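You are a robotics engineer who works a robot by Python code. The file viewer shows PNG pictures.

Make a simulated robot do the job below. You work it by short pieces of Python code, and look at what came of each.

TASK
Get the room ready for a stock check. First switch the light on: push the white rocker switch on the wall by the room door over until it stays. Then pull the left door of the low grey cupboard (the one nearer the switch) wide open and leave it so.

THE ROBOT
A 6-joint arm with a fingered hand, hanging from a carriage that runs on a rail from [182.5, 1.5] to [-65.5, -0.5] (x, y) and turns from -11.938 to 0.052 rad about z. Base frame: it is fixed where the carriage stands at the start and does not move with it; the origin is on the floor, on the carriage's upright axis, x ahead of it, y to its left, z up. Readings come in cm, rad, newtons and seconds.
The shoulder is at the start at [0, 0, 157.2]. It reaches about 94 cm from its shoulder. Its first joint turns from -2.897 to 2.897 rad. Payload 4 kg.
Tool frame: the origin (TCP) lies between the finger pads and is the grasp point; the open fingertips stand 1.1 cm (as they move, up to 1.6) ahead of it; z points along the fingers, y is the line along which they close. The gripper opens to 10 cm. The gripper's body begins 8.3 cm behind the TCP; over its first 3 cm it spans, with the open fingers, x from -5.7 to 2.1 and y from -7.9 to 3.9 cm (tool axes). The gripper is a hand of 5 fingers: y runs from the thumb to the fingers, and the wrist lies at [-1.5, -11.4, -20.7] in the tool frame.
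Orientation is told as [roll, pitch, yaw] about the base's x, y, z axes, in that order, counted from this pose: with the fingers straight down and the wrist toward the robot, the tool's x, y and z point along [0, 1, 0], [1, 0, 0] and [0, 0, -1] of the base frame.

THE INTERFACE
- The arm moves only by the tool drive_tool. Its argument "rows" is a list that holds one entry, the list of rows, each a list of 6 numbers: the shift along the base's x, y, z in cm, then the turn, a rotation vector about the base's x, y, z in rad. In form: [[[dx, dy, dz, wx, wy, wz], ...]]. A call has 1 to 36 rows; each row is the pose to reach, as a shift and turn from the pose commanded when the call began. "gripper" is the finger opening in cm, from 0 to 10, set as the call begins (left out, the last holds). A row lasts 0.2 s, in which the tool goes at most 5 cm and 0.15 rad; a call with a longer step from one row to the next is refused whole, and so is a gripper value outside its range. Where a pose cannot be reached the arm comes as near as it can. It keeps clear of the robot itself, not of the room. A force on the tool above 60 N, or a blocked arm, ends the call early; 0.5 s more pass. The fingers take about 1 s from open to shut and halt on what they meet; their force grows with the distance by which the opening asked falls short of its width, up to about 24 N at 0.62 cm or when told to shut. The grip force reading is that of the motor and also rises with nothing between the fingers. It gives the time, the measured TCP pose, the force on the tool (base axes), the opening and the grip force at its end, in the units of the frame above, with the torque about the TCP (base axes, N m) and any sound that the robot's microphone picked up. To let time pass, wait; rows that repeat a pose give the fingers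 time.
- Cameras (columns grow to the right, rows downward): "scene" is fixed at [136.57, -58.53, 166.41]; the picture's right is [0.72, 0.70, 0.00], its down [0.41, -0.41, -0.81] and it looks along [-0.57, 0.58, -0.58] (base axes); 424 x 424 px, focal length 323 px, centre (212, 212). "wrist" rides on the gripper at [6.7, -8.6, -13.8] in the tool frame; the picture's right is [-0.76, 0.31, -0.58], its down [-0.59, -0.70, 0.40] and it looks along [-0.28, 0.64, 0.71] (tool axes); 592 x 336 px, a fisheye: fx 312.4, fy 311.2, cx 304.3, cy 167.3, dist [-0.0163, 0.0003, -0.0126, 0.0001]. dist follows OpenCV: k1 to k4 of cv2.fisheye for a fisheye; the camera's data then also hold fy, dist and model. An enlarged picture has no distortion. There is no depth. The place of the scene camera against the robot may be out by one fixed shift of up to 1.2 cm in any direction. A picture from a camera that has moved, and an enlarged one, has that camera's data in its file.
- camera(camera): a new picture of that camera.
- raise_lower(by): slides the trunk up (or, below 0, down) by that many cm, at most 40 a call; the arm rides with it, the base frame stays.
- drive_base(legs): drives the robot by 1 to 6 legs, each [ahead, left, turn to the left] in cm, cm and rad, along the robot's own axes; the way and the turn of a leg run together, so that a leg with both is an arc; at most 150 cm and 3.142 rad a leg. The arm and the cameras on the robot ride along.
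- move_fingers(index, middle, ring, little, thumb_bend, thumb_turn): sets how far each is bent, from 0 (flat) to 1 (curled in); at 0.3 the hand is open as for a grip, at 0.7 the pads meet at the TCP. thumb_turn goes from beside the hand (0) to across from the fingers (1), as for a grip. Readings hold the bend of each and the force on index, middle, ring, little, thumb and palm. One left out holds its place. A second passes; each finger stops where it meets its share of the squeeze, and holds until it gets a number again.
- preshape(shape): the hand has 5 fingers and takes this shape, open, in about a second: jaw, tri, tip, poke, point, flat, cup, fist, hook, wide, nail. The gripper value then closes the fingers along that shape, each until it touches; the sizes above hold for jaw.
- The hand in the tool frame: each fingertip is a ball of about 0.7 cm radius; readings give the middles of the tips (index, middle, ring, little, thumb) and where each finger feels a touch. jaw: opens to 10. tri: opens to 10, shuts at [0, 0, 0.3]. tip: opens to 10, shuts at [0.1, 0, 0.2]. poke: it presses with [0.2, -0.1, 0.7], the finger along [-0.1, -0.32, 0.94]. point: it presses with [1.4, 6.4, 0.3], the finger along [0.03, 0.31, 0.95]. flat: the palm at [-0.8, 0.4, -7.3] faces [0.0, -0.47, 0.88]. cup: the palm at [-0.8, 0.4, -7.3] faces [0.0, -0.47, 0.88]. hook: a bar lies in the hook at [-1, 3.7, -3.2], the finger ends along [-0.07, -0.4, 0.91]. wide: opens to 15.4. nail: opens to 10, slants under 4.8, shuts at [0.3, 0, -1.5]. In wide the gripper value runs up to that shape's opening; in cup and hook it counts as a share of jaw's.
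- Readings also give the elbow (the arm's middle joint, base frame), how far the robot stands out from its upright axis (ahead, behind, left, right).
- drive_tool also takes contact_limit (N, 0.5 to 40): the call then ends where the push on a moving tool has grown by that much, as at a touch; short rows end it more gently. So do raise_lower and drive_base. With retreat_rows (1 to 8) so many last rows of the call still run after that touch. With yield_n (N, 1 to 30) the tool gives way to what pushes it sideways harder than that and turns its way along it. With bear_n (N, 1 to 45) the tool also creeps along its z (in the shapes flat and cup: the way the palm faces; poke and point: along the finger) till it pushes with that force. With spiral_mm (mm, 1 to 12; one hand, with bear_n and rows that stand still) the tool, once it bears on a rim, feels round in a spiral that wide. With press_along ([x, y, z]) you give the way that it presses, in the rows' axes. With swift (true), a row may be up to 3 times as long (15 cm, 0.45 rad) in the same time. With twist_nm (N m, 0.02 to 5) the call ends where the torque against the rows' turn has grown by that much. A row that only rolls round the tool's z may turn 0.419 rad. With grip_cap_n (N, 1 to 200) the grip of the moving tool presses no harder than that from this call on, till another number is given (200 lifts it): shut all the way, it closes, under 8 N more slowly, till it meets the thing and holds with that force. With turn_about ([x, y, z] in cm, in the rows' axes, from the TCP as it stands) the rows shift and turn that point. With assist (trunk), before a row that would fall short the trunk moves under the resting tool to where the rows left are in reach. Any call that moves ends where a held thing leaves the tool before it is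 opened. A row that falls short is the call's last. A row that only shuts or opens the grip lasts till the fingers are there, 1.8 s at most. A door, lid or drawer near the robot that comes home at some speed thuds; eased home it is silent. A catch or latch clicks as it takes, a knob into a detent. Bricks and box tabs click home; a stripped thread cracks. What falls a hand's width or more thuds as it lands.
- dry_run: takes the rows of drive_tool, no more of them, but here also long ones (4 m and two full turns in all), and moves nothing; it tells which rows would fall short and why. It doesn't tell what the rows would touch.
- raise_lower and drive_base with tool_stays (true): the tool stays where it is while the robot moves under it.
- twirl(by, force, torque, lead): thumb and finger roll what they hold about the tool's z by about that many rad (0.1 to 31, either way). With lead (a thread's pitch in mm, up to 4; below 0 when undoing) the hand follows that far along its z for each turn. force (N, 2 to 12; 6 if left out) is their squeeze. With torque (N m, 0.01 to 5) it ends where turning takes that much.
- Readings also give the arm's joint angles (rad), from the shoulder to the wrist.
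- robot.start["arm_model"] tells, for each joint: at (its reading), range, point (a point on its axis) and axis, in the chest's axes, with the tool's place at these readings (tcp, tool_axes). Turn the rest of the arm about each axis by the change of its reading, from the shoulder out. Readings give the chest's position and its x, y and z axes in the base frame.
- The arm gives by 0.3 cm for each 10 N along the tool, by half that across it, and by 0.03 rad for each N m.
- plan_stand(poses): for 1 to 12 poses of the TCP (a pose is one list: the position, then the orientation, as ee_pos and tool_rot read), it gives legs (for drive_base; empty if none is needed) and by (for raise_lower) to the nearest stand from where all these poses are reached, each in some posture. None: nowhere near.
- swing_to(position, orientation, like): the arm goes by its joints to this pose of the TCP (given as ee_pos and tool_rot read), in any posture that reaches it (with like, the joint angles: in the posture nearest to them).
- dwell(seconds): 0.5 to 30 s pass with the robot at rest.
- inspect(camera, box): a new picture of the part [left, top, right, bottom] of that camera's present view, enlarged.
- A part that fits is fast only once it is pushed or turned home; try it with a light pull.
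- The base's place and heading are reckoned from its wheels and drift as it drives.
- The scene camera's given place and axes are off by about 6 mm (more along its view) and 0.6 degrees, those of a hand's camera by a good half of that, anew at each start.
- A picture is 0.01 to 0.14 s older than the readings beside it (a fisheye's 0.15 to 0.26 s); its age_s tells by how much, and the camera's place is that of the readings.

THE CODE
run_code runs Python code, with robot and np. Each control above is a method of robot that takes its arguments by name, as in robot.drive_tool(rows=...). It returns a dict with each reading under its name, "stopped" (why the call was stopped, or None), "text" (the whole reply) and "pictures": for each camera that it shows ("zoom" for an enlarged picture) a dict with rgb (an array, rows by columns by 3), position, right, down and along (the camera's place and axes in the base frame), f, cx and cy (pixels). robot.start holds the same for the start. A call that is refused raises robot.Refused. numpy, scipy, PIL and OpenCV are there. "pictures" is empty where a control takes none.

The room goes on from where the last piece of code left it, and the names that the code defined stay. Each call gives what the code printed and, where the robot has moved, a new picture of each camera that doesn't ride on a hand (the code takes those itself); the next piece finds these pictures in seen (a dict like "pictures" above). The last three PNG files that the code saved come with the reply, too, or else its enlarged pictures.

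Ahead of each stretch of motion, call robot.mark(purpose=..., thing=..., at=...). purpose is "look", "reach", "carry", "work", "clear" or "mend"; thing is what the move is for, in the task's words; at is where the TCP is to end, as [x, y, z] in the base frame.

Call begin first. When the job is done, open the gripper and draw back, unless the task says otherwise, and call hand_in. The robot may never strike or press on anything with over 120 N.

Request:
begin()

```text
The code runs in /workdir/runs/start0.
time: 0.0
ee_pos: [43.82, -19.74, 98.18]
tool_rot: [-0.001, 0.0, 0.001]
contact_force: [0.2, 0.5, 0.1]
torque: [0.01, 0.03, -0.04]
width: 9.99
grasp_force: 0.1
shape: jaw
bend: [0.3, 0.3, 0.3, 0.3, 0.3, 0.98]
finger forces: [0.0, 0.1, 0.1, 0.1, 0.0, 0.0]
fingertips: [[0.65, 5.54, -0.01], [-1.09, 5.65, 0.38], [-2.76, 5.74, -0.01], [-4.37, 5.34, -2.11], [-0.06, -5.77, 0.35]]
joint angles: [0.721, 0.106, 0.0, 1.525, -0.778, -0.97, 0.072]
elbow: [5.89, -5.18, 120.93]
trunk travel left (down, up): [-52.5, 7.5]
robot x, y, heading: [-0.42, 0.29, 0.003]
stands out: [51.0, 10.0, 10.0, 26.2]
chest position: [-0.03, -0.11, 157.21]
chest axes: [[1.0, 0.0, 0.0], [0.0, 1.0, 0.0], [0.0, 0.0, 1.0]]
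at 0 s; pictures: scene
```

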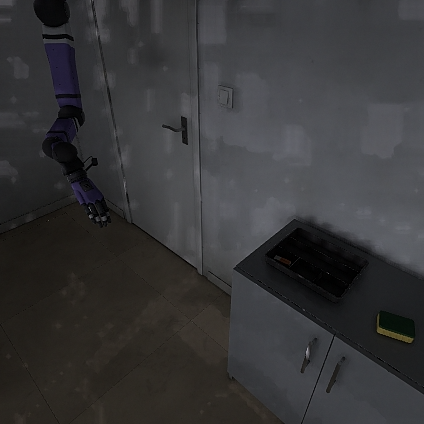

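```python
import numpy as np, json
from PIL import Image
s=robot.start
for k,v in s.items():
    if k not in('pictures',): print(k, v)
for c,p in s['pictures'].items():
    print(c,{k:v for k,v in p.items() if k!='rgb'})
def gam(rgb,g=0.55,sc=1):
    a=(np.clip(rgb/255.,0,1)**g*255).astype(np.uint8)
    im=Image.fromarray(a)
    if sc!=1: im=im.resize((int(im.width*sc),int(im.height*sc)),Image.LANCZOS)
    return im
sc0=s['pictures']['scene']
gam(sc0['rgb'],0.6,2.5).save('s0.png')
w=robot.camera(camera='wrist')
w0=w['pictures']['wrist']
print({k:v for k,v in w0.items() if k!='rgb'})
gam(w0['rgb'],0.6,2).save('w0.png')
z=robot.inspect(camera='scene',box=[195,65,265,135])
z0=z['pictures']['zoom']
print({k:v for k,v in z0.items() if k!='rgb'},z0['rgb'].shape)
gam(z0['rgb'],0.6,2).save('z0.png')
```

```text
stopped None
text time: 0.0
ee_pos: [43.82, -19.74, 98.18]
tool_rot: [-0.001, 0.0, 0.001]
contact_force: [0.2, 0.5, 0.1]
torque: [0.01, 0.03, -0.04]
width: 9.99
grasp_force: 0.1
shape: jaw
bend: [0.3, 0.3, 0.3, 0.3, 0.3, 0.98]
finger forces: [0.0, 0.1, 0.1, 0.1, 0.0, 0.0]
fingertips: [[0.65, 5.54, -0.01], [-1.09, 5.65, 0.38], [-2.76, 5.74, -0.01], [-4.37, 5.34, -2.11], [-0.06, -5.77, 0.35]]
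joint angles: [0.721, 0.106, 0.0, 1.525, -0.778, -0.97, 0.072]
elbow: [5.89, -5.18, 120.93]
trunk travel left (down, up): [-52.5, 7.5]
robot x, y, heading: [-0.42, 0.29, 0.003]
stands out: [51.0, 10.0, 10.0, 26.2]
chest position: [-0.03, -0.11, 157.21]
chest axes: [[1.0, 0.0, 0.0], [0.0, 1.0, 0.0], [0.0, 0.0, 1.0]]
time 0.0
ee_pos [43.82, -19.74, 98.18]
tool_rot [-0.001, 0.0, 0.001]
contact_force [0.2, 0.5, 0.1]
torque [0.01, 0.03, -0.04]
width 9.99
grasp_force 0.1
shape jaw
bend [0.3, 0.3, 0.3, 0.3, 0.3, 0.98]
finger forces [0.0, 0.1, 0.1, 0.1, 0.0, 0.0]
fingertips [[0.65, 5.54, -0.01], [-1.09, 5.65, 0.38], [-2.76, 5.74, -0.01], [-4.37, 5.34, -2.11], [-0.06, -5.77, 0.35]]
joint angles [0.721, 0.106, 0.0, 1.525, -0.778, -0.97, 0.072]
elbow [5.89, -5.18, 120.93]
trunk travel left (down, up) [-52.5, 7.5]
robot x, y, heading [-0.42, 0.29, 0.003]
stands out [51.0, 10.0, 10.0, 26.2]
chest position [-0.03, -0.11, 157.21]
chest axes [[1.0, 0.0, 0.0], [0.0, 1.0, 0.0], [0.0, 0.0, 1.0]]
arm_model {'at': [0.72047, 0.10664, 0.0, 1.52629, -0.77772, -0.9711, 0.07069], 'range': [[-2.86234, 2.86234], [-1.15192, 2.16421], [0.0, 0.0], [0.03491, 2.56563], [-1.46608, 1.46608], [-2.00713, 2.00713], [-3.00197, 3.00197]], 'point': [[0.0, 0.0, 10.28], [0.0, 0.0, 0.0], [0.89, -0.78, -11.07], [5.77, -5.07, -36.51], [24.67, -21.66, -38.7], [32.46, -21.21, -38.35], [36.67, -21.22, -43.95]], 'axis': [[0.0, 0.0, -1.0], [-0.6598, -0.7514, 0.0], [0.0, 0.0, 0.0], [-0.6598, -0.7514, 0.0], [0.0466, -0.0409, -0.9981], [0.056, -0.9975, 0.0435], [0.6014, -0.0011, -0.7989]], 'slides': [False, False, False, False, False, False, False], 'tcp': [43.88, -19.74, -59.05], 'tool_axes': [[0.0004, 1.0, -0.001], [1.0, -0.0004, -0.0005], [-0.0005, -0.001, -1.0]]}
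scene {'position': array([136.57, -58.53, 166.41]), 'right': array([0.7151, 0.699 , 0.    ]), 'down': array([ 0.4054, -0.4148, -0.8146]), 'along': array([-0.5694,  0.5826, -0.58  ]), 'f': 323.0, 'cx': 212.0, 'cy': 212.0, 'age_s': 0.043}
wrist {'position': array([ 35.32, -13.06, 112.05]), 'right': array([ 0.3071, -0.7557,  0.5784]), 'down': array([-0.7037, -0.5894, -0.3966]), 'along': array([ 0.6407, -0.2853, -0.7128]), 'f': 312.4, 'cx': 304.3, 'cy': 167.3, 'fy': 311.2, 'dist': array([-0.0163,  0.0003, -0.0126,  0.0001]), 'model': 'fisheye', 'age_s': 0.202}
{'position': array([ 35.32, -13.06, 112.05]), 'right': array([ 0.3071, -0.7557,  0.5784]), 'down': array([-0.7037, -0.5894, -0.3966]), 'along': array([ 0.6407, -0.2853, -0.7128]), 'f': 312.4, 'cx': 304.3, 'cy': 167.3, 'fy': 311.2, 'dist': array([-0.0163,  0.0003, -0.0126,  0.0001]), 'model': 'fisheye', 'age_s': 0.202}
{'position': array([136.57, -58.53, 166.41]), 'right': array([0.7151, 0.699 , 0.    ]), 'down': array([ 0.4054, -0.4148, -0.8146]), 'along': array([-0.5694,  0.5826, -0.58  ]), 'f': 1956.7, 'cx': 103.0, 'cy': 890.4, 'age_s': 0.043} (424, 424, 3)
at 0 s; pictures: s0.png, w0.png, z0.png
```

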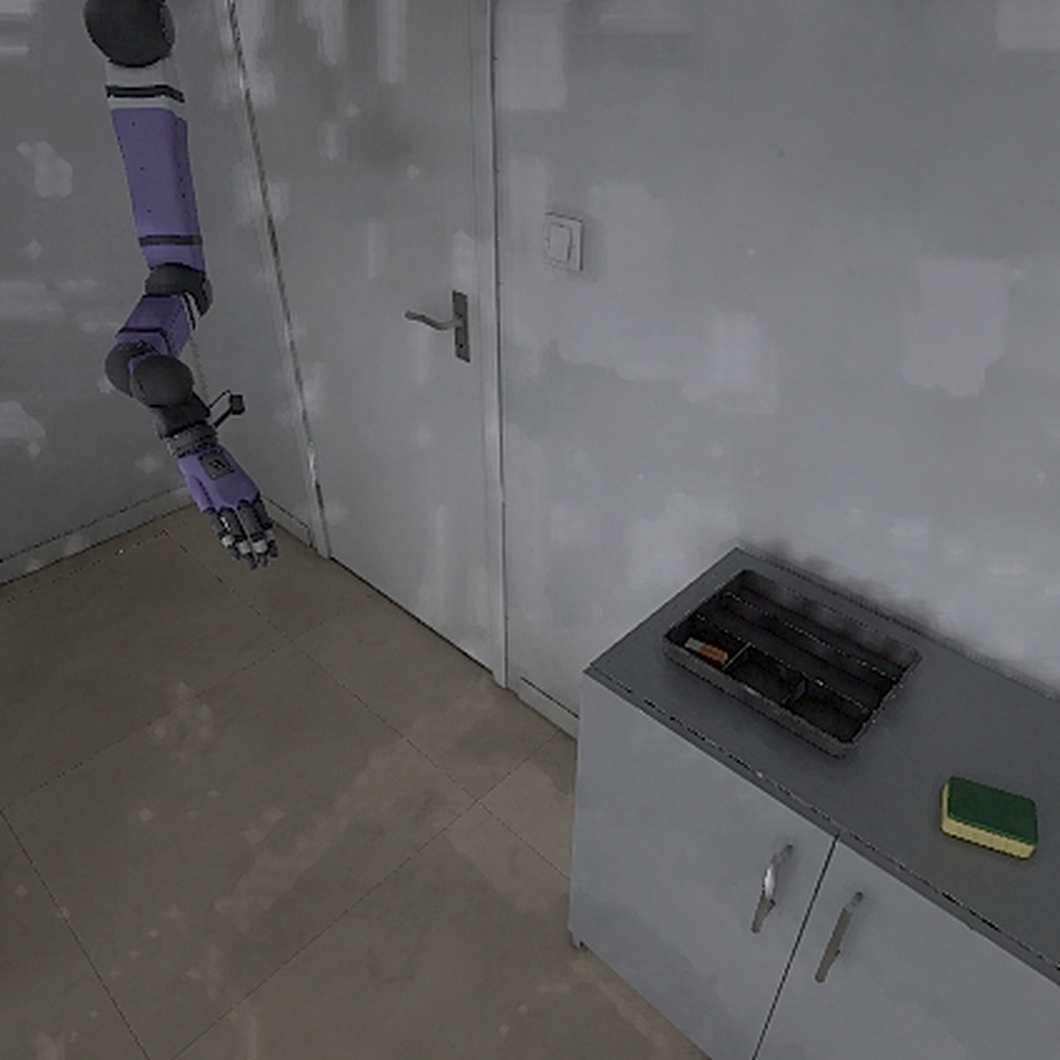

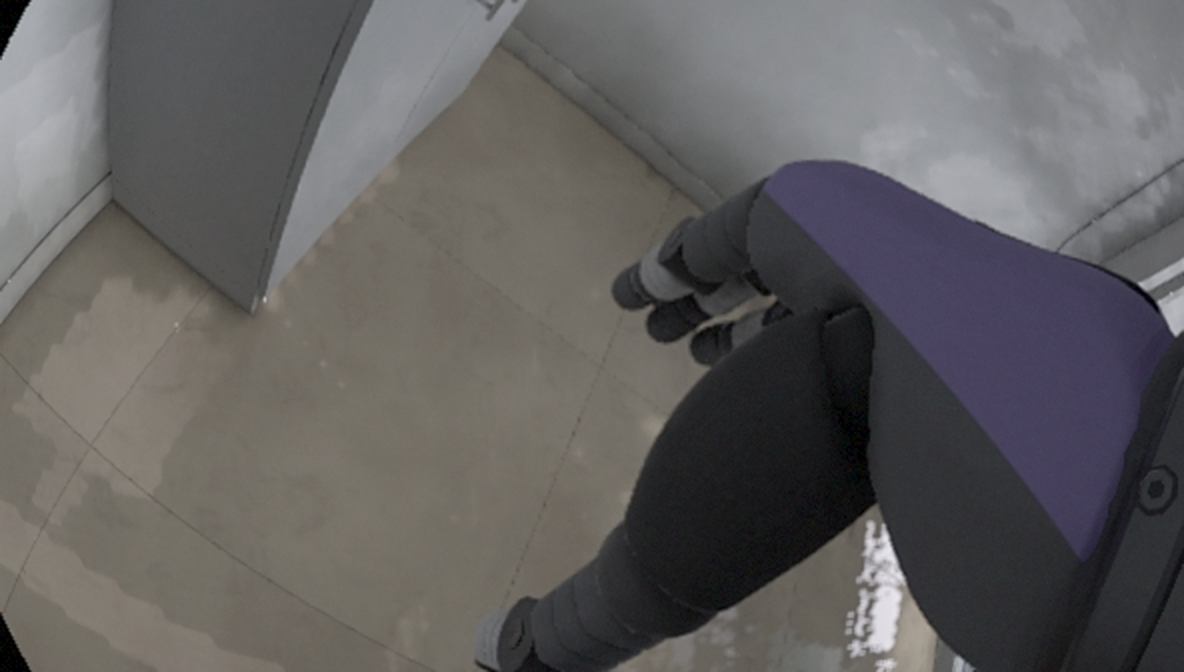

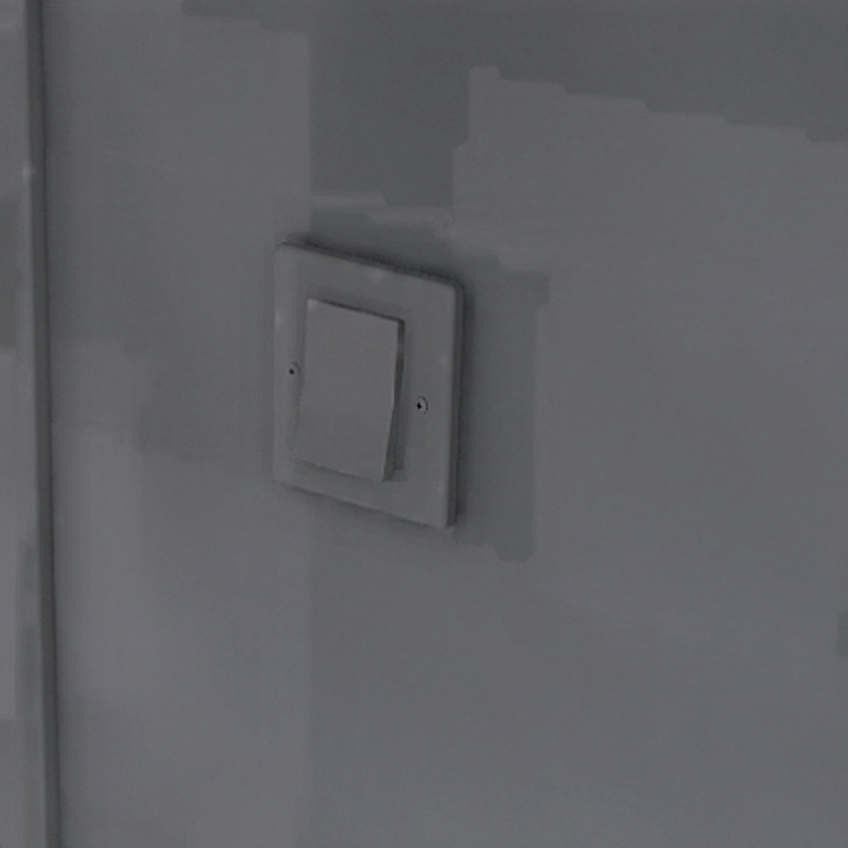

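```python
import cv2
def ray(p,u,v):
    if p.get('model')=='fisheye':
        K=np.array([[p['f'],0,p['cx']],[0,p['fy'],p['cy']],[0,0,1.]])
        x,y=cv2.fisheye.undistortPoints(np.array([[[u,v]]],float),K,np.array(p['dist'],float))[0,0]
    else:
        x=(u-p['cx'])/p['f']; y=(v-p['cy'])/p['f']
    d=np.array(p['along'])+x*np.array(p['right'])+y*np.array(p['down'])
    return np.array(p['position'],float),d/np.linalg.norm(d)
def hit(p,u,v,n,c):
    o,d=ray(p,u,v); n=np.array(n,float)
    return o+d*(c-o@n)/(d@n)
def proj(p,P):
    q=np.array(P,float)-p['position']; x=q@p['right'];y=q@p['down'];z=q@p['along']
    if p.get('model')=='fisheye':
        r=np.hypot(x,y);th=np.arctan2(r,z);k=p['dist']
        td=th*(1+k[0]*th**2+k[1]*th**4+k[2]*th**6+k[3]*th**8)
        return np.array([p['f']*td*x/r+p['cx'],p['fy']*td*y/r+p['cy']])
    return np.array([p['f']*x/z+p['cx'],p['f']*y/z+p['cy']])
def tri(obs):
    A=np.zeros((3,3));b=np.zeros(3)
    for p,u,v in obs:
        o,d=ray(p,u,v);M=np.eye(3)-np.outer(d,d);A+=M;b+=M@o
    X=np.linalg.solve(A,b)
    return X,[np.round(proj(p,X)-[u,v],1) for p,u,v in obs]
np.set_printoptions(precision=2,suppress=True)
for nm,(u,v) in dict(doorL=(333,560),doorR=(492,670),sk=(522,700),sk2=(575,738),cupfoot=(580,946),corner=(192,503),t1=(297,640),t2=(480,800),t3=(172,1058)).items():
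    print(nm,hit(sc0,u/2.5,v/2.5,[0,0,1],0))
for nm,(u,v) in dict(back=(112,202),front=(253,312),far=(497,48),sk=(0,325),t=(92,447),t2=(600,362),w2=(720,222)).items():
    print('w',nm,hit(w0,u/2,v/2,[0,0,1],0))
def zoom(cam,box,name=None,g=0.6,sc=2):
    z=robot.inspect(camera=cam,box=box)['pictures']['zoom']
    if name: gam(z['rgb'],g,sc).save(name)
    return z
z1=zoom('scene',[285,325,360,400],'z1.png')
z2=zoom('scene',[190,250,330,390],'z2.png')
z3=zoom('wrist',[200,0,300,56],'z3.png')
```

```text
doorL [-62.16  49.63   0.  ]
doorR [13.64 51.71  0.  ]
sk [27.81 49.61  0.  ]
sk2 [47.   49.91  0.  ]
cupfoot [83.92 10.09  0.  ]
corner [-129.04   32.96    0.  ]
t1 [-36.96  19.6    0.  ]
t2 [43.22 19.68  0.  ]
t3 [ 43.64 -58.31   0.  ]
w back [82.64 50.55  0.  ]
w front [84.74 10.64  0.  ]
w far [202.81  15.57   0.  ]
w sk [47.62 50.57  0.  ]
w t [44.23 19.56  0.  ]
w t2 [127.22 -58.72   0.  ]
w w2 [208.89 -78.98   0.  ]
at 0 s; pictures: z1.png, z2.png, z3.png
```

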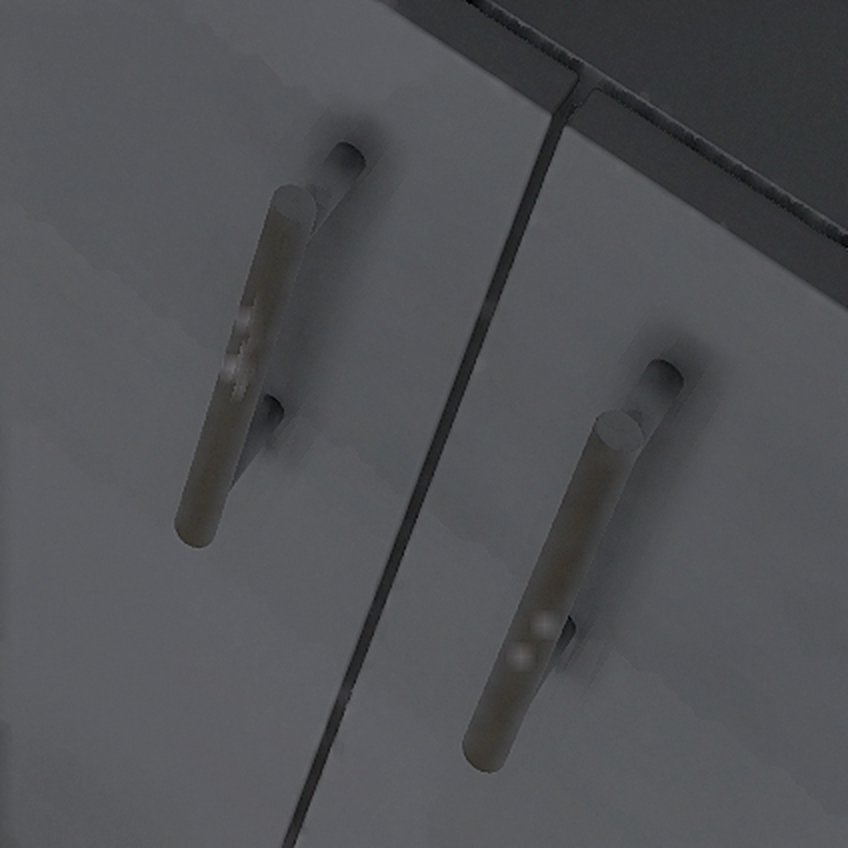

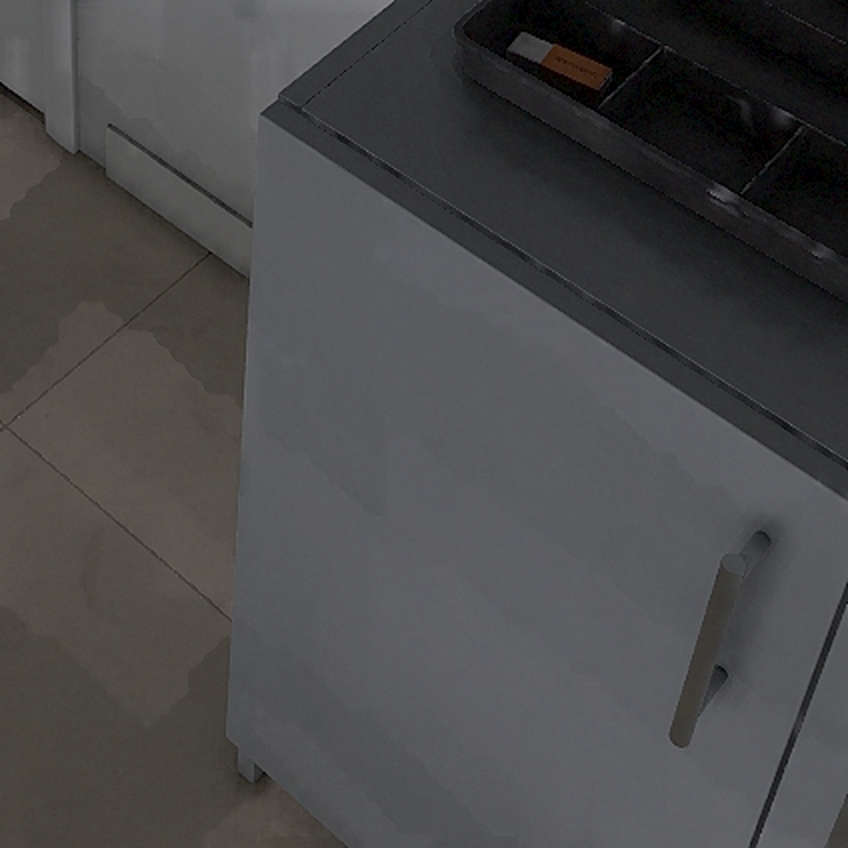

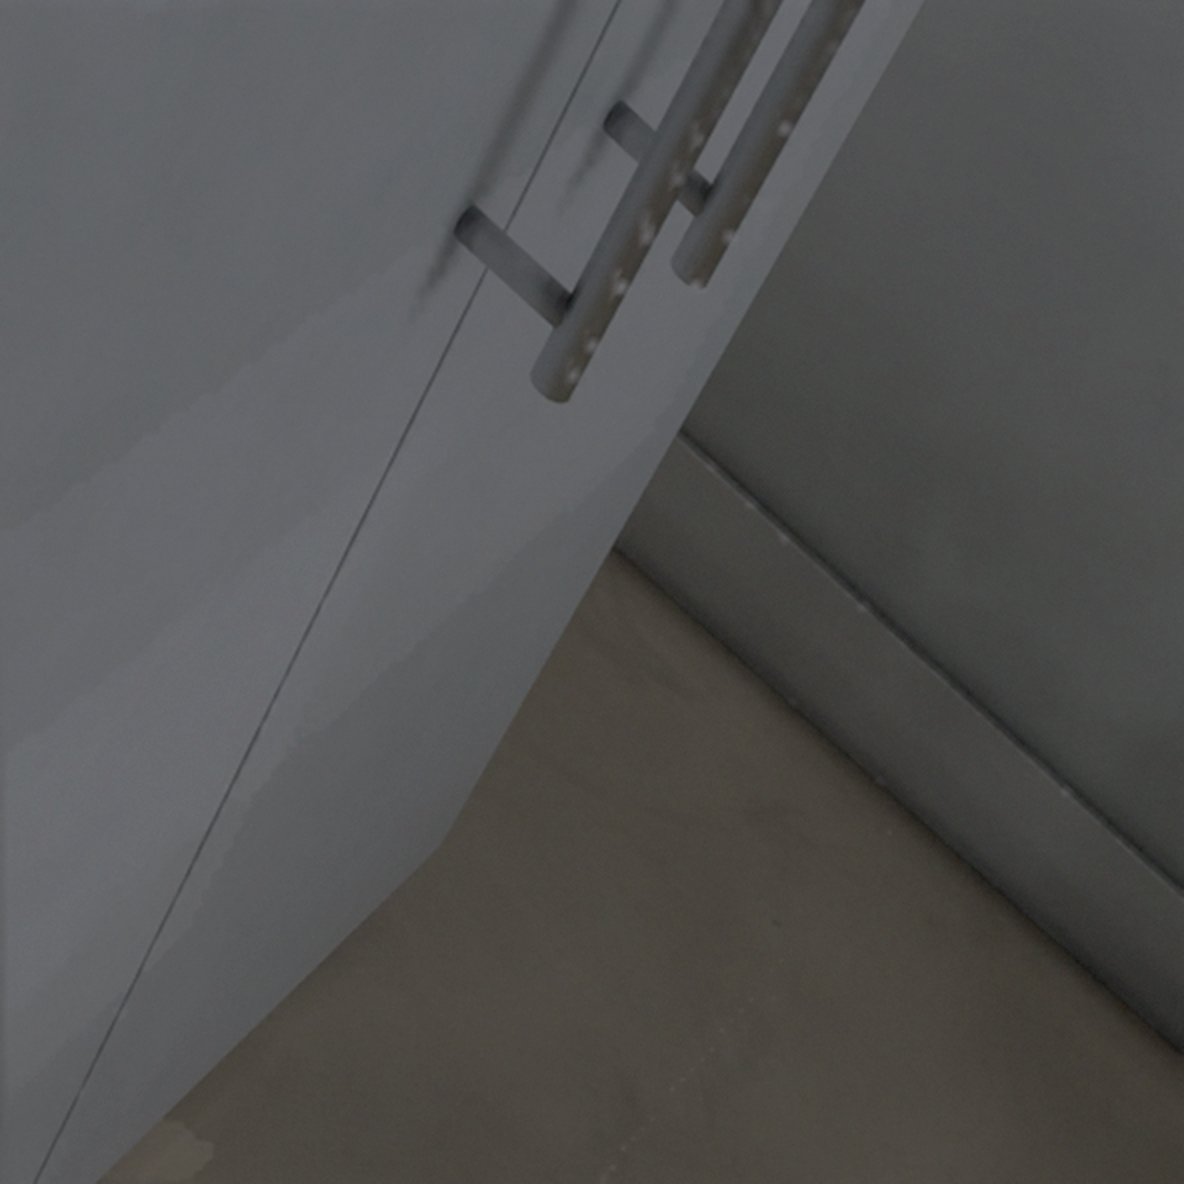

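```python
print({k:v for k,v in z3.items() if k!='rgb'},z3['rgb'].shape)
h=lambda p,u,v:(p,u/2-0.25,v/2-0.25)
print('L bottom',tri([h(z1,194,529),h(z3,551,385)]))
print('R bottom',tri([h(z1,484,751),h(z3,691,270)]))
print('L lower post',tri([h(z1,271,409),h(z3,467,222)]))
print('R lower post',tri([h(z1,563,629),h(z3,616,118)]))
print('foot',tri([h(z2,250,781),h(w0,253,312)]))
for y in (8,9,10):
    print(y,[hit(*h(z2,u,v),[0,1,0],y) for u,v in [(259,114),(226,738),(752,847)]],hit(*h(z1,553,116),[0,1,0],y), hit(*h(z1,347,160),[0,1,0],y))
for y in (4,5,6):
    print(y,[hit(*h(z1,u,v),[0,1,0],y) for u,v in [(294,204),(194,529),(618,431),(484,751)]])
for y in (49,50,51,52):
    print(y,[hit(*h(z0,u,v),[0,1,0],y) for u,v in [(276,243),(458,286),(447,528),(274,478),(293,371),(421,405)]])
    print('  rocker',[hit(*h(z0,u,v),[0,1,0],y-1) for u,v in [(308,299),(399,321),(383,480),(292,455)]])
```

```text
{'position': array([ 35.32, -13.06, 112.05]), 'right': array([ 0.31, -0.76,  0.58]), 'down': array([-0.7 , -0.59, -0.4 ]), 'along': array([ 0.64, -0.29, -0.71]), 'f': 1571.8, 'cx': 614.3, 'cy': 1084.5, 'age_s': 0.202} (592, 592, 3)
L bottom (array([118.17,   4.45,  59.58]), [array([ 7.1, -8.7]), array([ 5.6, 13.1])])
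R bottom (array([127.51,   4.59,  59.63]), [array([ 7.4, -9.6]), array([ 5.1, 12.8])])
L lower post (array([118.17,   8.16,  61.48]), [array([ 6.5, -8.6]), array([ 5.6, 13.5])])
R lower post (array([127.6 ,   8.28,  61.38]), [array([ 7. , -9.7]), array([ 5.2, 13.5])])
foot (array([84.14,  9.96,  0.84]), [array([ 3.1, -2.5]), array([0.9, 1.5])])
8 [array([82.29,  8.  , 79.65]), array([82.24,  8.  ,  7.08]), array([122.65,   8.  ,  47.48])] [122.55   8.    80.29] [117.92   8.    73.33]
9 [array([81.48,  9.  , 78.35]), array([81.42,  9.  ,  4.69]), array([122.44,   9.  ,  45.69])] [122.34   9.    79.  ] [117.64   9.    71.93]
10 [array([80.66, 10.  , 77.04]), array([80.61, 10.  ,  2.29]), array([122.23,  10.  ,  43.91])] [122.13  10.    77.7 ] [117.36  10.    70.53]
4 [array([118.07,   4.  ,  75.84]), array([118.06,   4.  ,  59.06]), array([127.42,   4.  ,  76.02]), array([127.44,   4.  ,  59.32])]
5 [array([117.78,   5.  ,  74.4 ]), array([117.77,   5.  ,  57.34]), array([127.27,   5.  ,  74.57]), array([127.29,   5.  ,  57.61])]
6 [array([117.48,   6.  ,  72.95]), array([117.47,   6.  ,  55.63]), array([127.12,   6.  ,  73.13]), array([127.15,   6.  ,  55.89])]
49 [array([ 35.  ,  49.  , 129.56]), array([ 43.77,  49.  , 129.64]), array([ 43.66,  49.  , 121.16]), array([ 35.02,  49.  , 121.11]), array([ 35.92,  49.  , 125.21]), array([ 42.22,  49.  , 125.25])]
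  rocker [array([ 37.55,  48.  , 128.25]), array([ 41.95,  48.  , 128.31]), array([ 41.39,  48.  , 122.62]), array([ 36.86,  48.  , 122.57])]
50 [array([ 34.05,  50.  , 129.22]), array([ 42.91,  50.  , 129.3 ]), array([ 42.8 ,  50.  , 120.74]), array([ 34.07,  50.  , 120.69]), array([ 34.99,  50.  , 124.82]), array([ 41.35,  50.  , 124.87])]
  rocker [array([ 36.62,  49.  , 127.89]), array([ 41.06,  49.  , 127.95]), array([ 40.49,  49.  , 122.21]), array([ 35.92,  49.  , 122.15])]
51 [array([ 33.11,  51.  , 128.87]), array([ 42.04,  51.  , 128.96]), array([ 41.93,  51.  , 120.32]), array([ 33.13,  51.  , 120.27]), array([ 34.05,  51.  , 124.44]), array([ 40.47,  51.  , 124.48])]
  rocker [array([ 35.69,  50.  , 127.54]), array([ 40.17,  50.  , 127.59]), array([ 39.6,  50. , 121.8]), array([ 34.99,  50.  , 121.74])]
52 [array([ 32.17,  52.  , 128.53]), array([ 41.18,  52.  , 128.62]), array([ 41.07,  52.  , 119.9 ]), array([ 32.18,  52.  , 119.85]), array([ 33.11,  52.  , 124.06]), array([ 39.59,  52.  , 124.1 ])]
  rocker [array([ 34.76,  51.  , 127.18]), array([ 39.28,  51.  , 127.24]), array([ 38.71,  51.  , 121.39]), array([ 34.05,  51.  , 121.33])]
at 0 s; pictures: none, as the robot has not moved
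```

```python
from scipy.spatial.transform import Rotation as Rot
from scipy.optimize import least_squares
am=s['arm_model']
q0=np.array(am['at']);PT=np.array(am['point']);AX=np.array(am['axis']);RG=np.array(am['range'])
R0=np.array([[0,1,0],[1,0,0],[0,0,-1.]]).T
def rpy2R(r): return Rot.from_euler('xyz',r).as_matrix()@R0
def R2rpy(R): return Rot.from_matrix(R@R0.T).as_euler('xyz')
TA=np.array(am['tool_axes']).T
def fk(q,chest=(0,0,157.2),head=0.):
    R=Rot.from_rotvec([0,0,head]).as_matrix();t=np.array(chest,float);pts=[]
    for i in range(7):
        pts.append(R@PT[i]+t)
        if i==2: continue
        Ri=Rot.from_rotvec(AX[i]/np.linalg.norm(AX[i])*(q[i]-q0[i])).as_matrix()
        t=t+R@(PT[i]-Ri@PT[i]);R=R@Ri
    return R@np.array(am['tcp'])+t,R@TA,np.array(pts)
idx=[0,1,3,4,5,6]
def ik(p,R,qi,chest=(0,0,157.2),head=0.):
    def f(x):
        q=np.zeros(7);q[idx]=x
        a,b,_=fk(q,chest,head)
        return np.r_[a-p,30*Rot.from_matrix(b@R.T).as_rotvec()]
    x0=np.clip(np.array(qi)[idx],RG[idx,0]+1e-3,RG[idx,1]-1e-3)
    r=least_squares(f,x0,bounds=(RG[idx,0],RG[idx,1]))
    q=np.zeros(7);q[idx]=r.x
    return q,np.linalg.norm(r.fun)
def allik(p,R,chest=(0,0,157.2),head=0.,n=25):
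    rng=np.random.default_rng(0);out=[]
    for k in range(n):
        q,e=ik(p,R,q0 if k==0 else rng.uniform(RG[:,0],RG[:,1]),chest,head)
        if e<0.05 and not any(np.abs(q-o).max()<0.05 for o in out): out.append(q)
    return out
def frame(zdir,ydir):
    z=np.array(zdir,float);z/=np.linalg.norm(z);y=np.array(ydir,float);y-=z*(y@z);y/=np.linalg.norm(y)
    return np.c_[np.cross(y,z),y,z]
# poke: finger along +y, various rolls
fa=np.array([-0.1,-0.32,0.94]);fa/=np.linalg.norm(fa)
Rf=frame(fa,[0,1,0])
for roll in (0,30,60,90,120,-30,-60,-90):
    a=np.radians(roll)
    R=frame([0,1,0],[np.cos(a),0,np.sin(a)])@Rf.T
    p=np.array([38,49,123.])-R@[0.2,-0.1,0.7]
    print(roll,R2rpy(R),'rot from now',np.linalg.norm(Rot.from_matrix(R@R0.T).as_rotvec()))
    for q in allik(p,R,n=12): print('   ',q,fk(q)[2][[3,5]].ravel())
```

```text
0 [ 1.68  0.   -0.33] rot from now 1.700553223465503
    [-1.11  0.07  0.    1.57  0.51  0.02  1.6 ] [  2.85   5.74 120.45  20.5   32.66 119.05]
30 [ 1.86 -0.49 -0.37] rot from now 1.8394854885372736
    [-0.98  0.17  0.    1.19  0.33  0.71  1.39] [  5.6    8.41 121.29  24.82  32.66 110.83]
60 [ 2.18 -0.96 -0.6 ] rot from now 2.06895597402124
90 [-3.04 -1.24 -1.57] rot from now 2.3596155445725775
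120 [-1.97 -0.96 -2.55] rot from now 2.687175194078551
-30 [ 1.49  0.49 -0.37] rot from now 1.6770425750695928
    [-1.11  0.11  0.    1.82  0.58 -0.66  1.73] [  3.42   6.92 120.7   20.87  32.66 128.33]
-60 [ 1.17  0.96 -0.6 ] rot from now 1.7738729911600857
    [-0.95  0.23  0.    1.91  0.26 -1.3   2.17] [  7.07   9.86 121.92  25.83  32.66 136.18]
-90 [ 0.11  1.24 -1.57] rot from now 1.9721653302024678
    [-0.92  0.54  0.    1.66  1.26 -1.86  1.42] [ 13.48  17.79 127.3   34.05  32.66 140.5 ]
at 0 s; pictures: none, as the robot has not moved
```

```python
zz=zoom('scene',[210,81,242,113])
a=zz['rgb'].astype(float).mean(2);lo,hi=np.percentile(a,[0.5,99.8])
Image.fromarray((np.clip((a-lo)/(hi-lo),0,1)*255).astype(np.uint8)).resize((848,848),Image.LANCZOS).save('zz.png')
```

```text
at 0 s; pictures: zz.png
```

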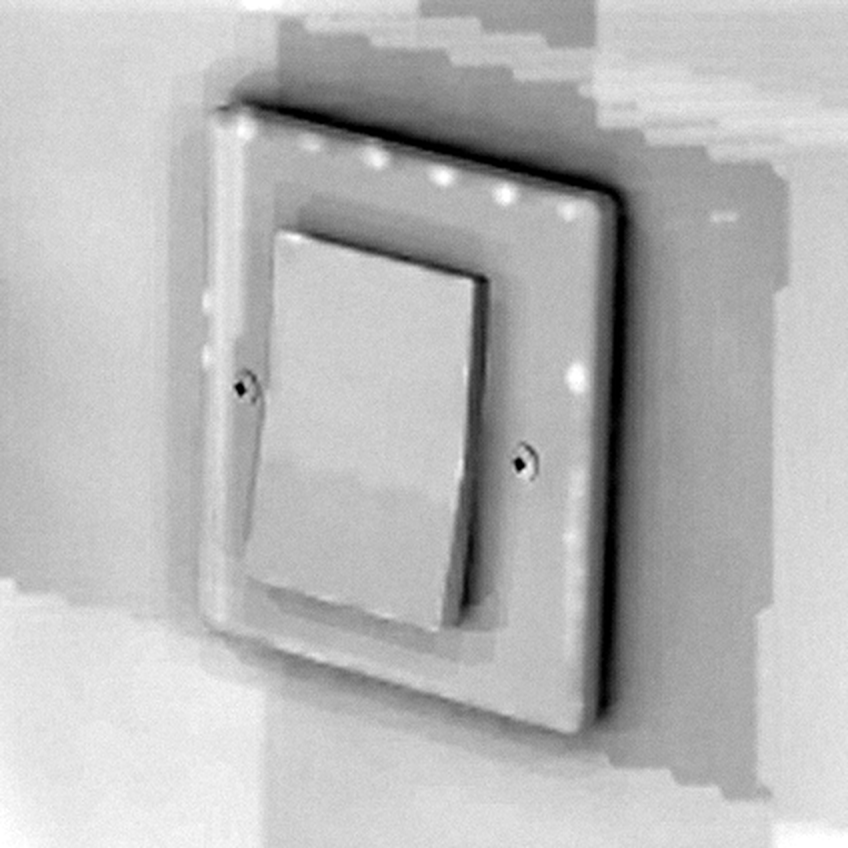

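```python
last=s
def pose(r=None):
    r=r or last
    return np.array(r['ee_pos'],float),rpy2R(r['tool_rot'])
def mkrows(poses,p0,Ra):
    return [[*map(float,np.array(p)-p0),*map(float,Rot.from_matrix(R@Ra.T).as_rotvec())] for p,R in poses]
def ease(n,a=0.25):
    t=np.linspace(0,1,2001);v=np.minimum(1,np.minimum(t,1-t)/a);v=np.sin(v*np.pi/2)
    c=np.cumsum(v);c=(c-c[0])/(c[-1]-c[0])
    return np.interp(np.arange(1,n+1)/n,t,c)
def line(p0,Ra,p1,Rb,n):
    w=Rot.from_matrix(Rb@Ra.T).as_rotvec()
    return [(p0+(p1-p0)*u,Rot.from_rotvec(w*u).as_matrix()@Ra) for u in ease(n)]
def steps(poses,p0,Ra):
    P=[(p0,Ra)]+list(poses)
    return max(np.linalg.norm(b[0]-a[0]) for a,b in zip(P,P[1:])),max(np.linalg.norm(Rot.from_matrix(b[1]@a[1].T).as_rotvec()) for a,b in zip(P,P[1:]))
def track(poses,qi,chest,head=0.,pr=True):
    q=np.array(qi);out=[]
    for p,R in poses:
        q,e=ik(p,R,q,chest,head);out.append(q)
        if pr: print(p,q,round(e,2),fk(q,chest,head)[2][[3,4,5]].round(0).ravel())
    return out
def show(r):
    for k in ('time','stopped','ee_pos','tool_rot','contact_force','torque','width','grasp_force','finger forces','joint angles','chest position','robot x, y, heading'):
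        print(k,r.get(k))
Rsw=frame([0,1,0],[1,0,0])@Rf.T
TIP=np.array([0.2,-0.1,0.7])
pre=np.array([38,40,123.])-Rsw@TIP
p0,Ra=pose()
P=line(p0,Ra,pre,Rsw,19)
print(steps(P,p0,Ra))
track(P,last['joint angles'],last['chest position'])
print(robot.dry_run(rows=[mkrows(P,p0,Ra)])['text'])
```

```text
(np.float64(4.131847810268944), np.float64(0.10944732750857014))
[ 43.76 -19.11  98.44] [ 0.72  0.1   0.    1.54 -0.81 -0.97  0.11] 0.0 [  6.  -5. 121.  24. -22. 119.  32. -21. 119.]
[ 43.58 -17.31  99.19] [ 0.72  0.09  0.    1.57 -0.9  -0.97  0.23] 0.0 [  5.  -5. 121.  24. -21. 119.  32. -20. 120.]
[ 43.29 -14.52 100.35] [ 0.72  0.08  0.    1.62 -1.02 -0.96  0.4 ] 0.0 [  5.  -4. 120.  24. -21. 120.  31. -19. 120.]
[ 42.95 -11.05 101.79] [ 0.71  0.05  0.    1.67 -1.14 -0.93  0.59] 0.0 [  4.  -4. 120.  23. -20. 121.  31. -17. 121.]
[ 42.57  -7.28 103.36] [ 0.69  0.03  0.    1.73 -1.23 -0.89  0.78] 0.0 [  4.  -3. 120.  23. -19. 121.  30. -15. 122.]
[ 42.18  -3.48 104.94] [ 0.66 -0.01  0.    1.79 -1.28 -0.83  0.93] 0.0 [  3.  -2. 120.  23. -18. 122.  29. -13. 122.]
[ 41.8    0.31 106.51] [ 0.61 -0.05  0.    1.85 -1.28 -0.77  1.05] 0.0 [  1.  -1. 120.  22. -16. 122.  28. -11. 122.]
[ 41.42   4.11 108.09] [ 0.55 -0.1   0.    1.9  -1.25 -0.71  1.14] 0.0 [ -0.  -0. 120.  21. -13. 122.  27.  -8. 122.]
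[ 41.04   7.91 109.67] [ 0.48 -0.15  0.    1.95 -1.18 -0.64  1.21] 0.0 [ -2.   1. 120.  21. -11. 122.  26.  -6. 122.]
[ 40.66  11.71 111.25] [ 0.38 -0.21  0.    1.98 -1.08 -0.58  1.26] 0.0 [ -4.   1. 120.  20.  -8. 121.  26.  -3. 122.]
[ 40.27  15.51 112.83] [ 0.25 -0.26  0.    2.   -0.94 -0.51  1.3 ] 0.0 [ -6.   1. 120.  19.  -5. 121.  25.   0. 122.]
[ 39.89  19.31 114.41] [ 0.09 -0.29  0.    2.02 -0.76 -0.43  1.34] 0.0 [ -7.   1. 121.  18.  -2. 121.  24.   3. 122.]
[ 39.51  23.11 115.99] [-0.11 -0.31  0.    2.01 -0.55 -0.35  1.37] 0.0 [ -8.  -1. 121.  17.   2. 120.  23.   7. 121.]
[ 39.13  26.91 117.57] [-0.33 -0.31  0.    1.99 -0.31 -0.27  1.42] 0.0 [ -7.  -3. 121.  16.   6. 120.  23.  10. 121.]
[ 38.75  30.68 119.13] [-0.55 -0.29  0.    1.96 -0.09 -0.19  1.47] 0.0 [ -6.  -4. 121.  16.   9. 119.  22.  14. 120.]
[ 38.4   34.14 120.57] [-0.73 -0.24  0.    1.9   0.11 -0.11  1.52] 0.0 [ -4.  -4. 120.  15.  13. 119.  21.  18. 120.]
[ 38.12  36.92 121.72] [-0.85 -0.19  0.    1.85  0.24 -0.05  1.56] 0.0 [ -2.  -3. 120.  14.  16. 119.  21.  21. 119.]
[ 37.94  38.71 122.47] [-0.92 -0.15  0.    1.81  0.32 -0.01  1.59] 0.0 [ -1.  -2. 120.  14.  19. 118.  21.  23. 119.]
[ 37.88  39.33 122.73] [-0.94 -0.13  0.    1.79  0.35  0.    1.6 ] 0.0 [ -1.  -1. 120.  14.  19. 118.  21.  24. 119.]
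every row is in reach
fingertips at the last pose, as now bent (base frame): [[43.1, 37.5, 123.3], [43.5, 38.0, 121.7], [43.4, 37.8, 119.9], [42.4, 36.1, 118.2], [32.5, 41.5, 122.8]]
at 0 s; pictures: scene
```

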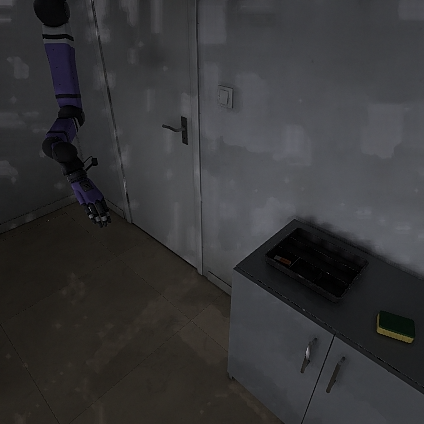

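```python
robot.mark(purpose='reach',thing='white rocker switch',at=[float(x) for x in pre])
last=robot.preshape(shape='poke')
print(last['fingertips'])
last=robot.drive_tool(rows=[mkrows(P,p0,Ra)])
show(last);print(last['fingertips'])
w1=robot.camera(camera='wrist')['pictures']['wrist']
gam(w1['rgb'],0.6,2).save('w1.png')
c=proj(w1,[38.1,50,124.9]);print(c)
```

```text
[[0.18, 0.62, 0.22], [-0.85, -0.97, -2.94], [-2.37, -1.27, -3.37], [-3.78, -1.32, -3.97], [1.18, 0.11, -3.54]]
time 5.9
stopped None
ee_pos [37.82, 39.26, 122.82]
tool_rot [1.678, 0.0, -0.325]
contact_force [0.2, -0.6, -1.1]
torque [0.03, 0.03, 0.04]
width 0.0
grasp_force 0.1
finger forces [0.1, 0.0, 0.0, 0.0, 0.1, 0.1]
joint angles [-0.939, -0.14, 0.0, 1.799, 0.34, 0.0, 1.606]
chest position [-0.03, -0.11, 157.21]
robot x, y, heading [-0.42, 0.29, 0.003]
[[0.23, 0.25, -0.03], [-0.91, -1.04, -3.19], [-2.32, -1.64, -4.02], [-3.37, -1.64, -4.7], [0.72, -0.31, -3.92]]
[203.52 284.98]
at 6 s; pictures: scene, w1.png
```

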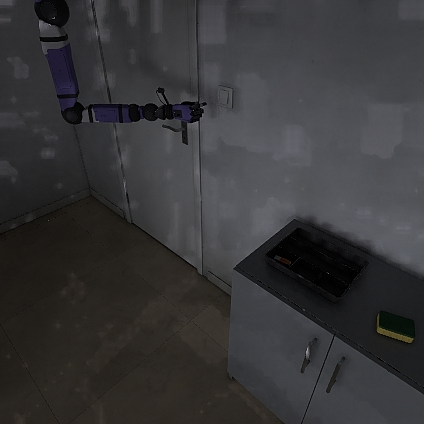

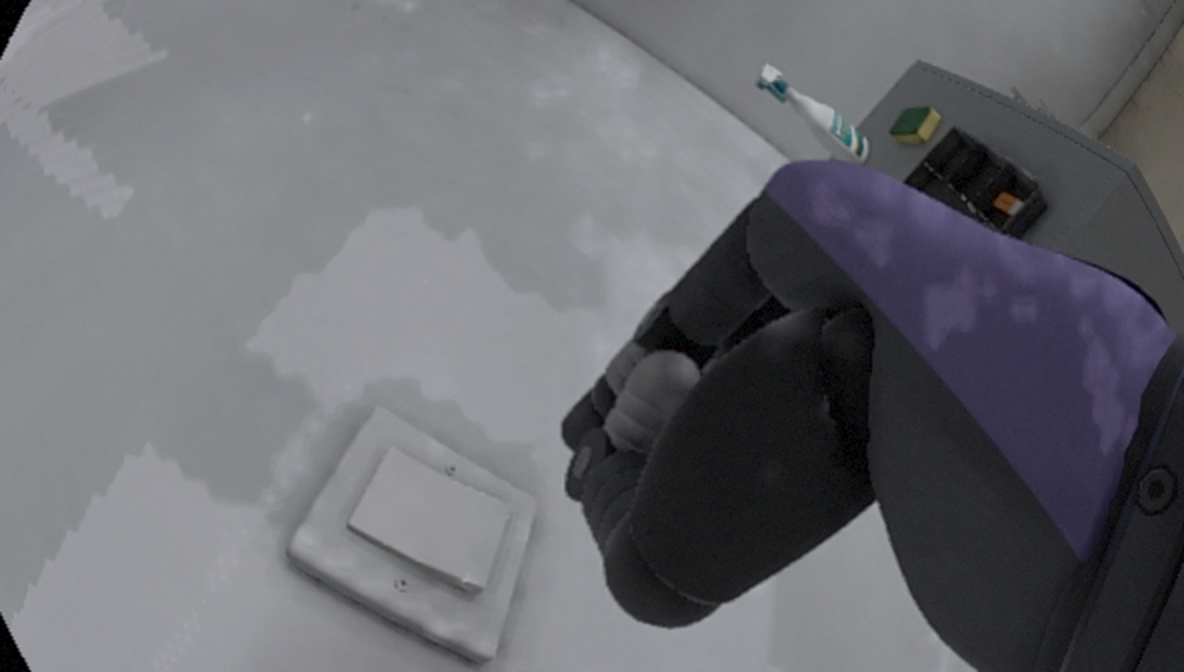

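```python
z4=zoom('wrist',[138,196,278,336],'z4.png',sc=1.5)
print(z4['rgb'].shape,{k:v for k,v in z4.items() if k!='rgb'})
print('screwL',tri([h(z0,293,371),h(w1,401,584)]))
print('screwR',tri([h(z0,421,405),h(w1,451,469)]))
print('rocker TL',tri([h(zz,276,232),h(w1,348,522)]))
print('rocker TR',tri([h(zz,474,278),h(w1,390,446)]))
print('rocker BR',tri([h(zz,441,629),h(w1,511,508)]))
print('rocker BL',tri([h(zz,245,573),h(w1,479,588)]))
z5=zoom('scene',[170,70,250,150],'z5.png')
t=np.array(last['ee_pos'])+pose()[1]@last['fingertips'][0]
print(t,proj(z5,t)*2,proj(w1,t)*2)
```

```text
(592, 592, 3) {'position': array([ 25.12,  28.32, 128.08]), 'right': array([ 0.13, -0.56, -0.81]), 'down': array([-0.52,  0.66, -0.54]), 'along': array([ 0.84,  0.5 , -0.21]), 'f': 990.3, 'cx': 673.5, 'cy': -92.2, 'age_s': 0.23}
screwL (array([ 36.46,  48.42, 125.29]), [array([0., 2.]), array([-1.8, -0.5])])
screwR (array([ 42.68,  48.47, 125.33]), [array([-0. ,  1.7]), array([-1.3, -0.4])])
rocker TL (array([ 37.45,  48.13, 128.03]), [array([0.5, 4.6]), array([-1.8, -0.6])])
rocker TR (array([ 41.75,  48.21, 128.08]), [array([0.3, 4.6]), array([-1.6, -0.5])])
rocker BR (array([ 41.73,  47.62, 122.56]), [array([-0.7,  4.9]), array([-1.8, -0.5])])
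rocker BL (array([ 37.41,  47.51, 122.68]), [array([-0.1,  2.2]), array([-0.9, -0.2])])
[ 38.04  39.13 123.05] [390.78 386.65] [598.85 446.34]
at 6 s; pictures: z4.png, z5.png
```

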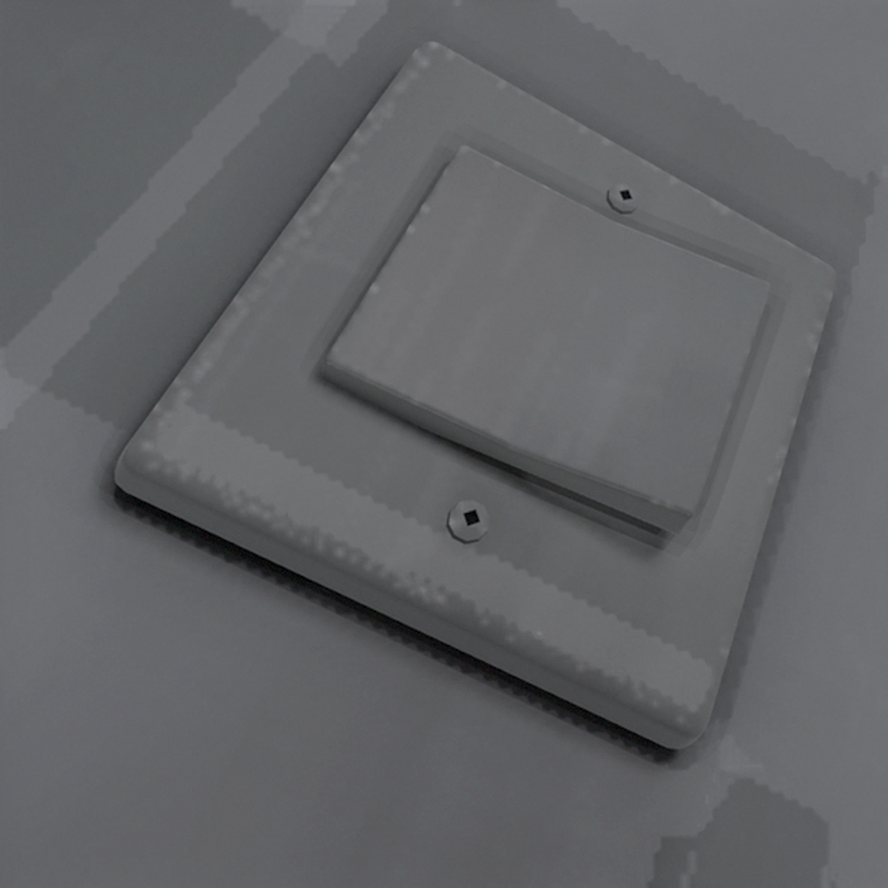

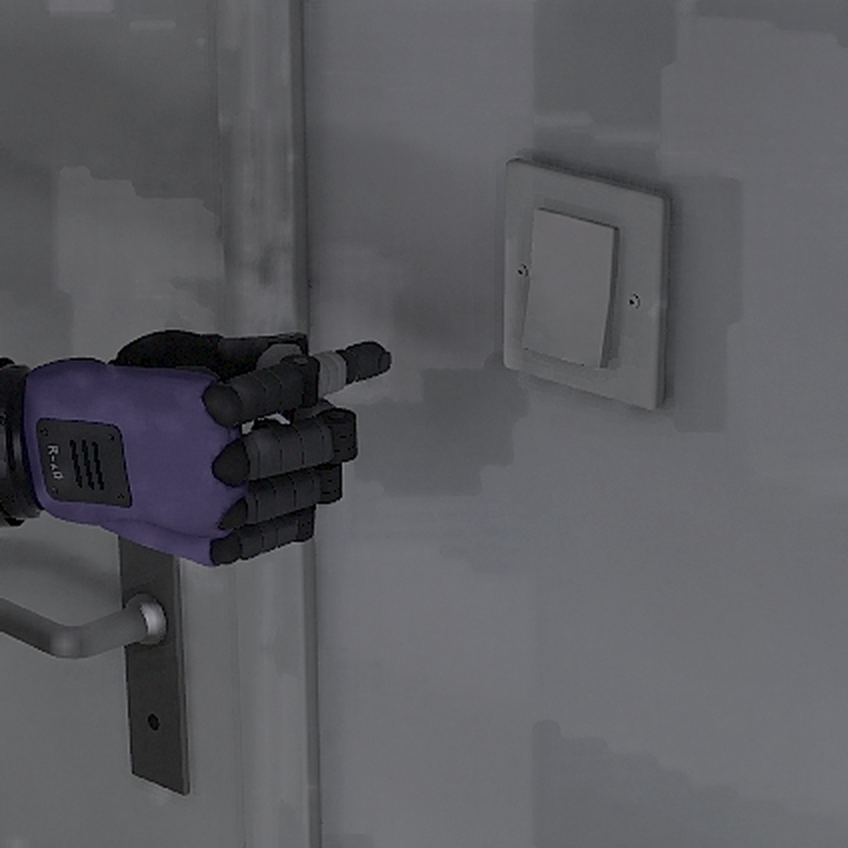

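```python
from PIL import ImageDraw
r1=last
z6=zoom('wrist',[260,170,360,270])
im=gam(z6['rgb'],0.4,1.5);d=ImageDraw.Draw(im)
def tips(r):
    p,R=pose(r);return [p+R@t for t in r['fingertips']]
for t in tips(r1):
    u=(proj(z6,t)+.5)*1.5;rr=0.7/np.linalg.norm(t-z6['position'])*z6['f']*1.5
    d.ellipse([u[0]-rr,u[1]-rr,u[0]+rr,u[1]+rr],outline='red');print(u)
im.save('z6.png')
im=gam(w0['rgb'],0.45,1).crop((220,100,400,336)).resize((720,944),Image.LANCZOS);d=ImageDraw.Draw(im)
for t in tips(s):
    u=(proj(w0,t)+.5-[220,100])*4;rr=0.7/np.linalg.norm(t-w0['position'])*w0['f']*4
    d.ellipse([u[0]-rr,u[1]-rr,u[0]+rr,u[1]+rr],outline='red');print(u)
im.save('w0c.png')
z7=zoom('scene',[185,92,215,122])
im=gam(z7['rgb'],0.45,2);d=ImageDraw.Draw(im)
for t in tips(r1):
    u=(proj(z7,t)+.5)*2;rr=0.7/np.linalg.norm(t-z7['position'])*z7['f']*2
    d.ellipse([u[0]-rr,u[1]-rr,u[0]+rr,u[1]+rr],outline='red');print(u)
im.save('z7.png')
```

```text
[352.07 454.26]
[757.11 602.24]
[1027.96  801.06]
[1262.6   878.33]
[660.27 295.38]
[390.55 220.99]
[453.8 286.8]
[538.19 329.94]
[684.19 355.88]
[152.53 896.47]
[619.07 410.2 ]
[404.27 512.01]
[349.96 604.28]
[318.58 681.88]
[368.34 432.28]
at 6 s; pictures: z6.png, w0c.png, z7.png
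```

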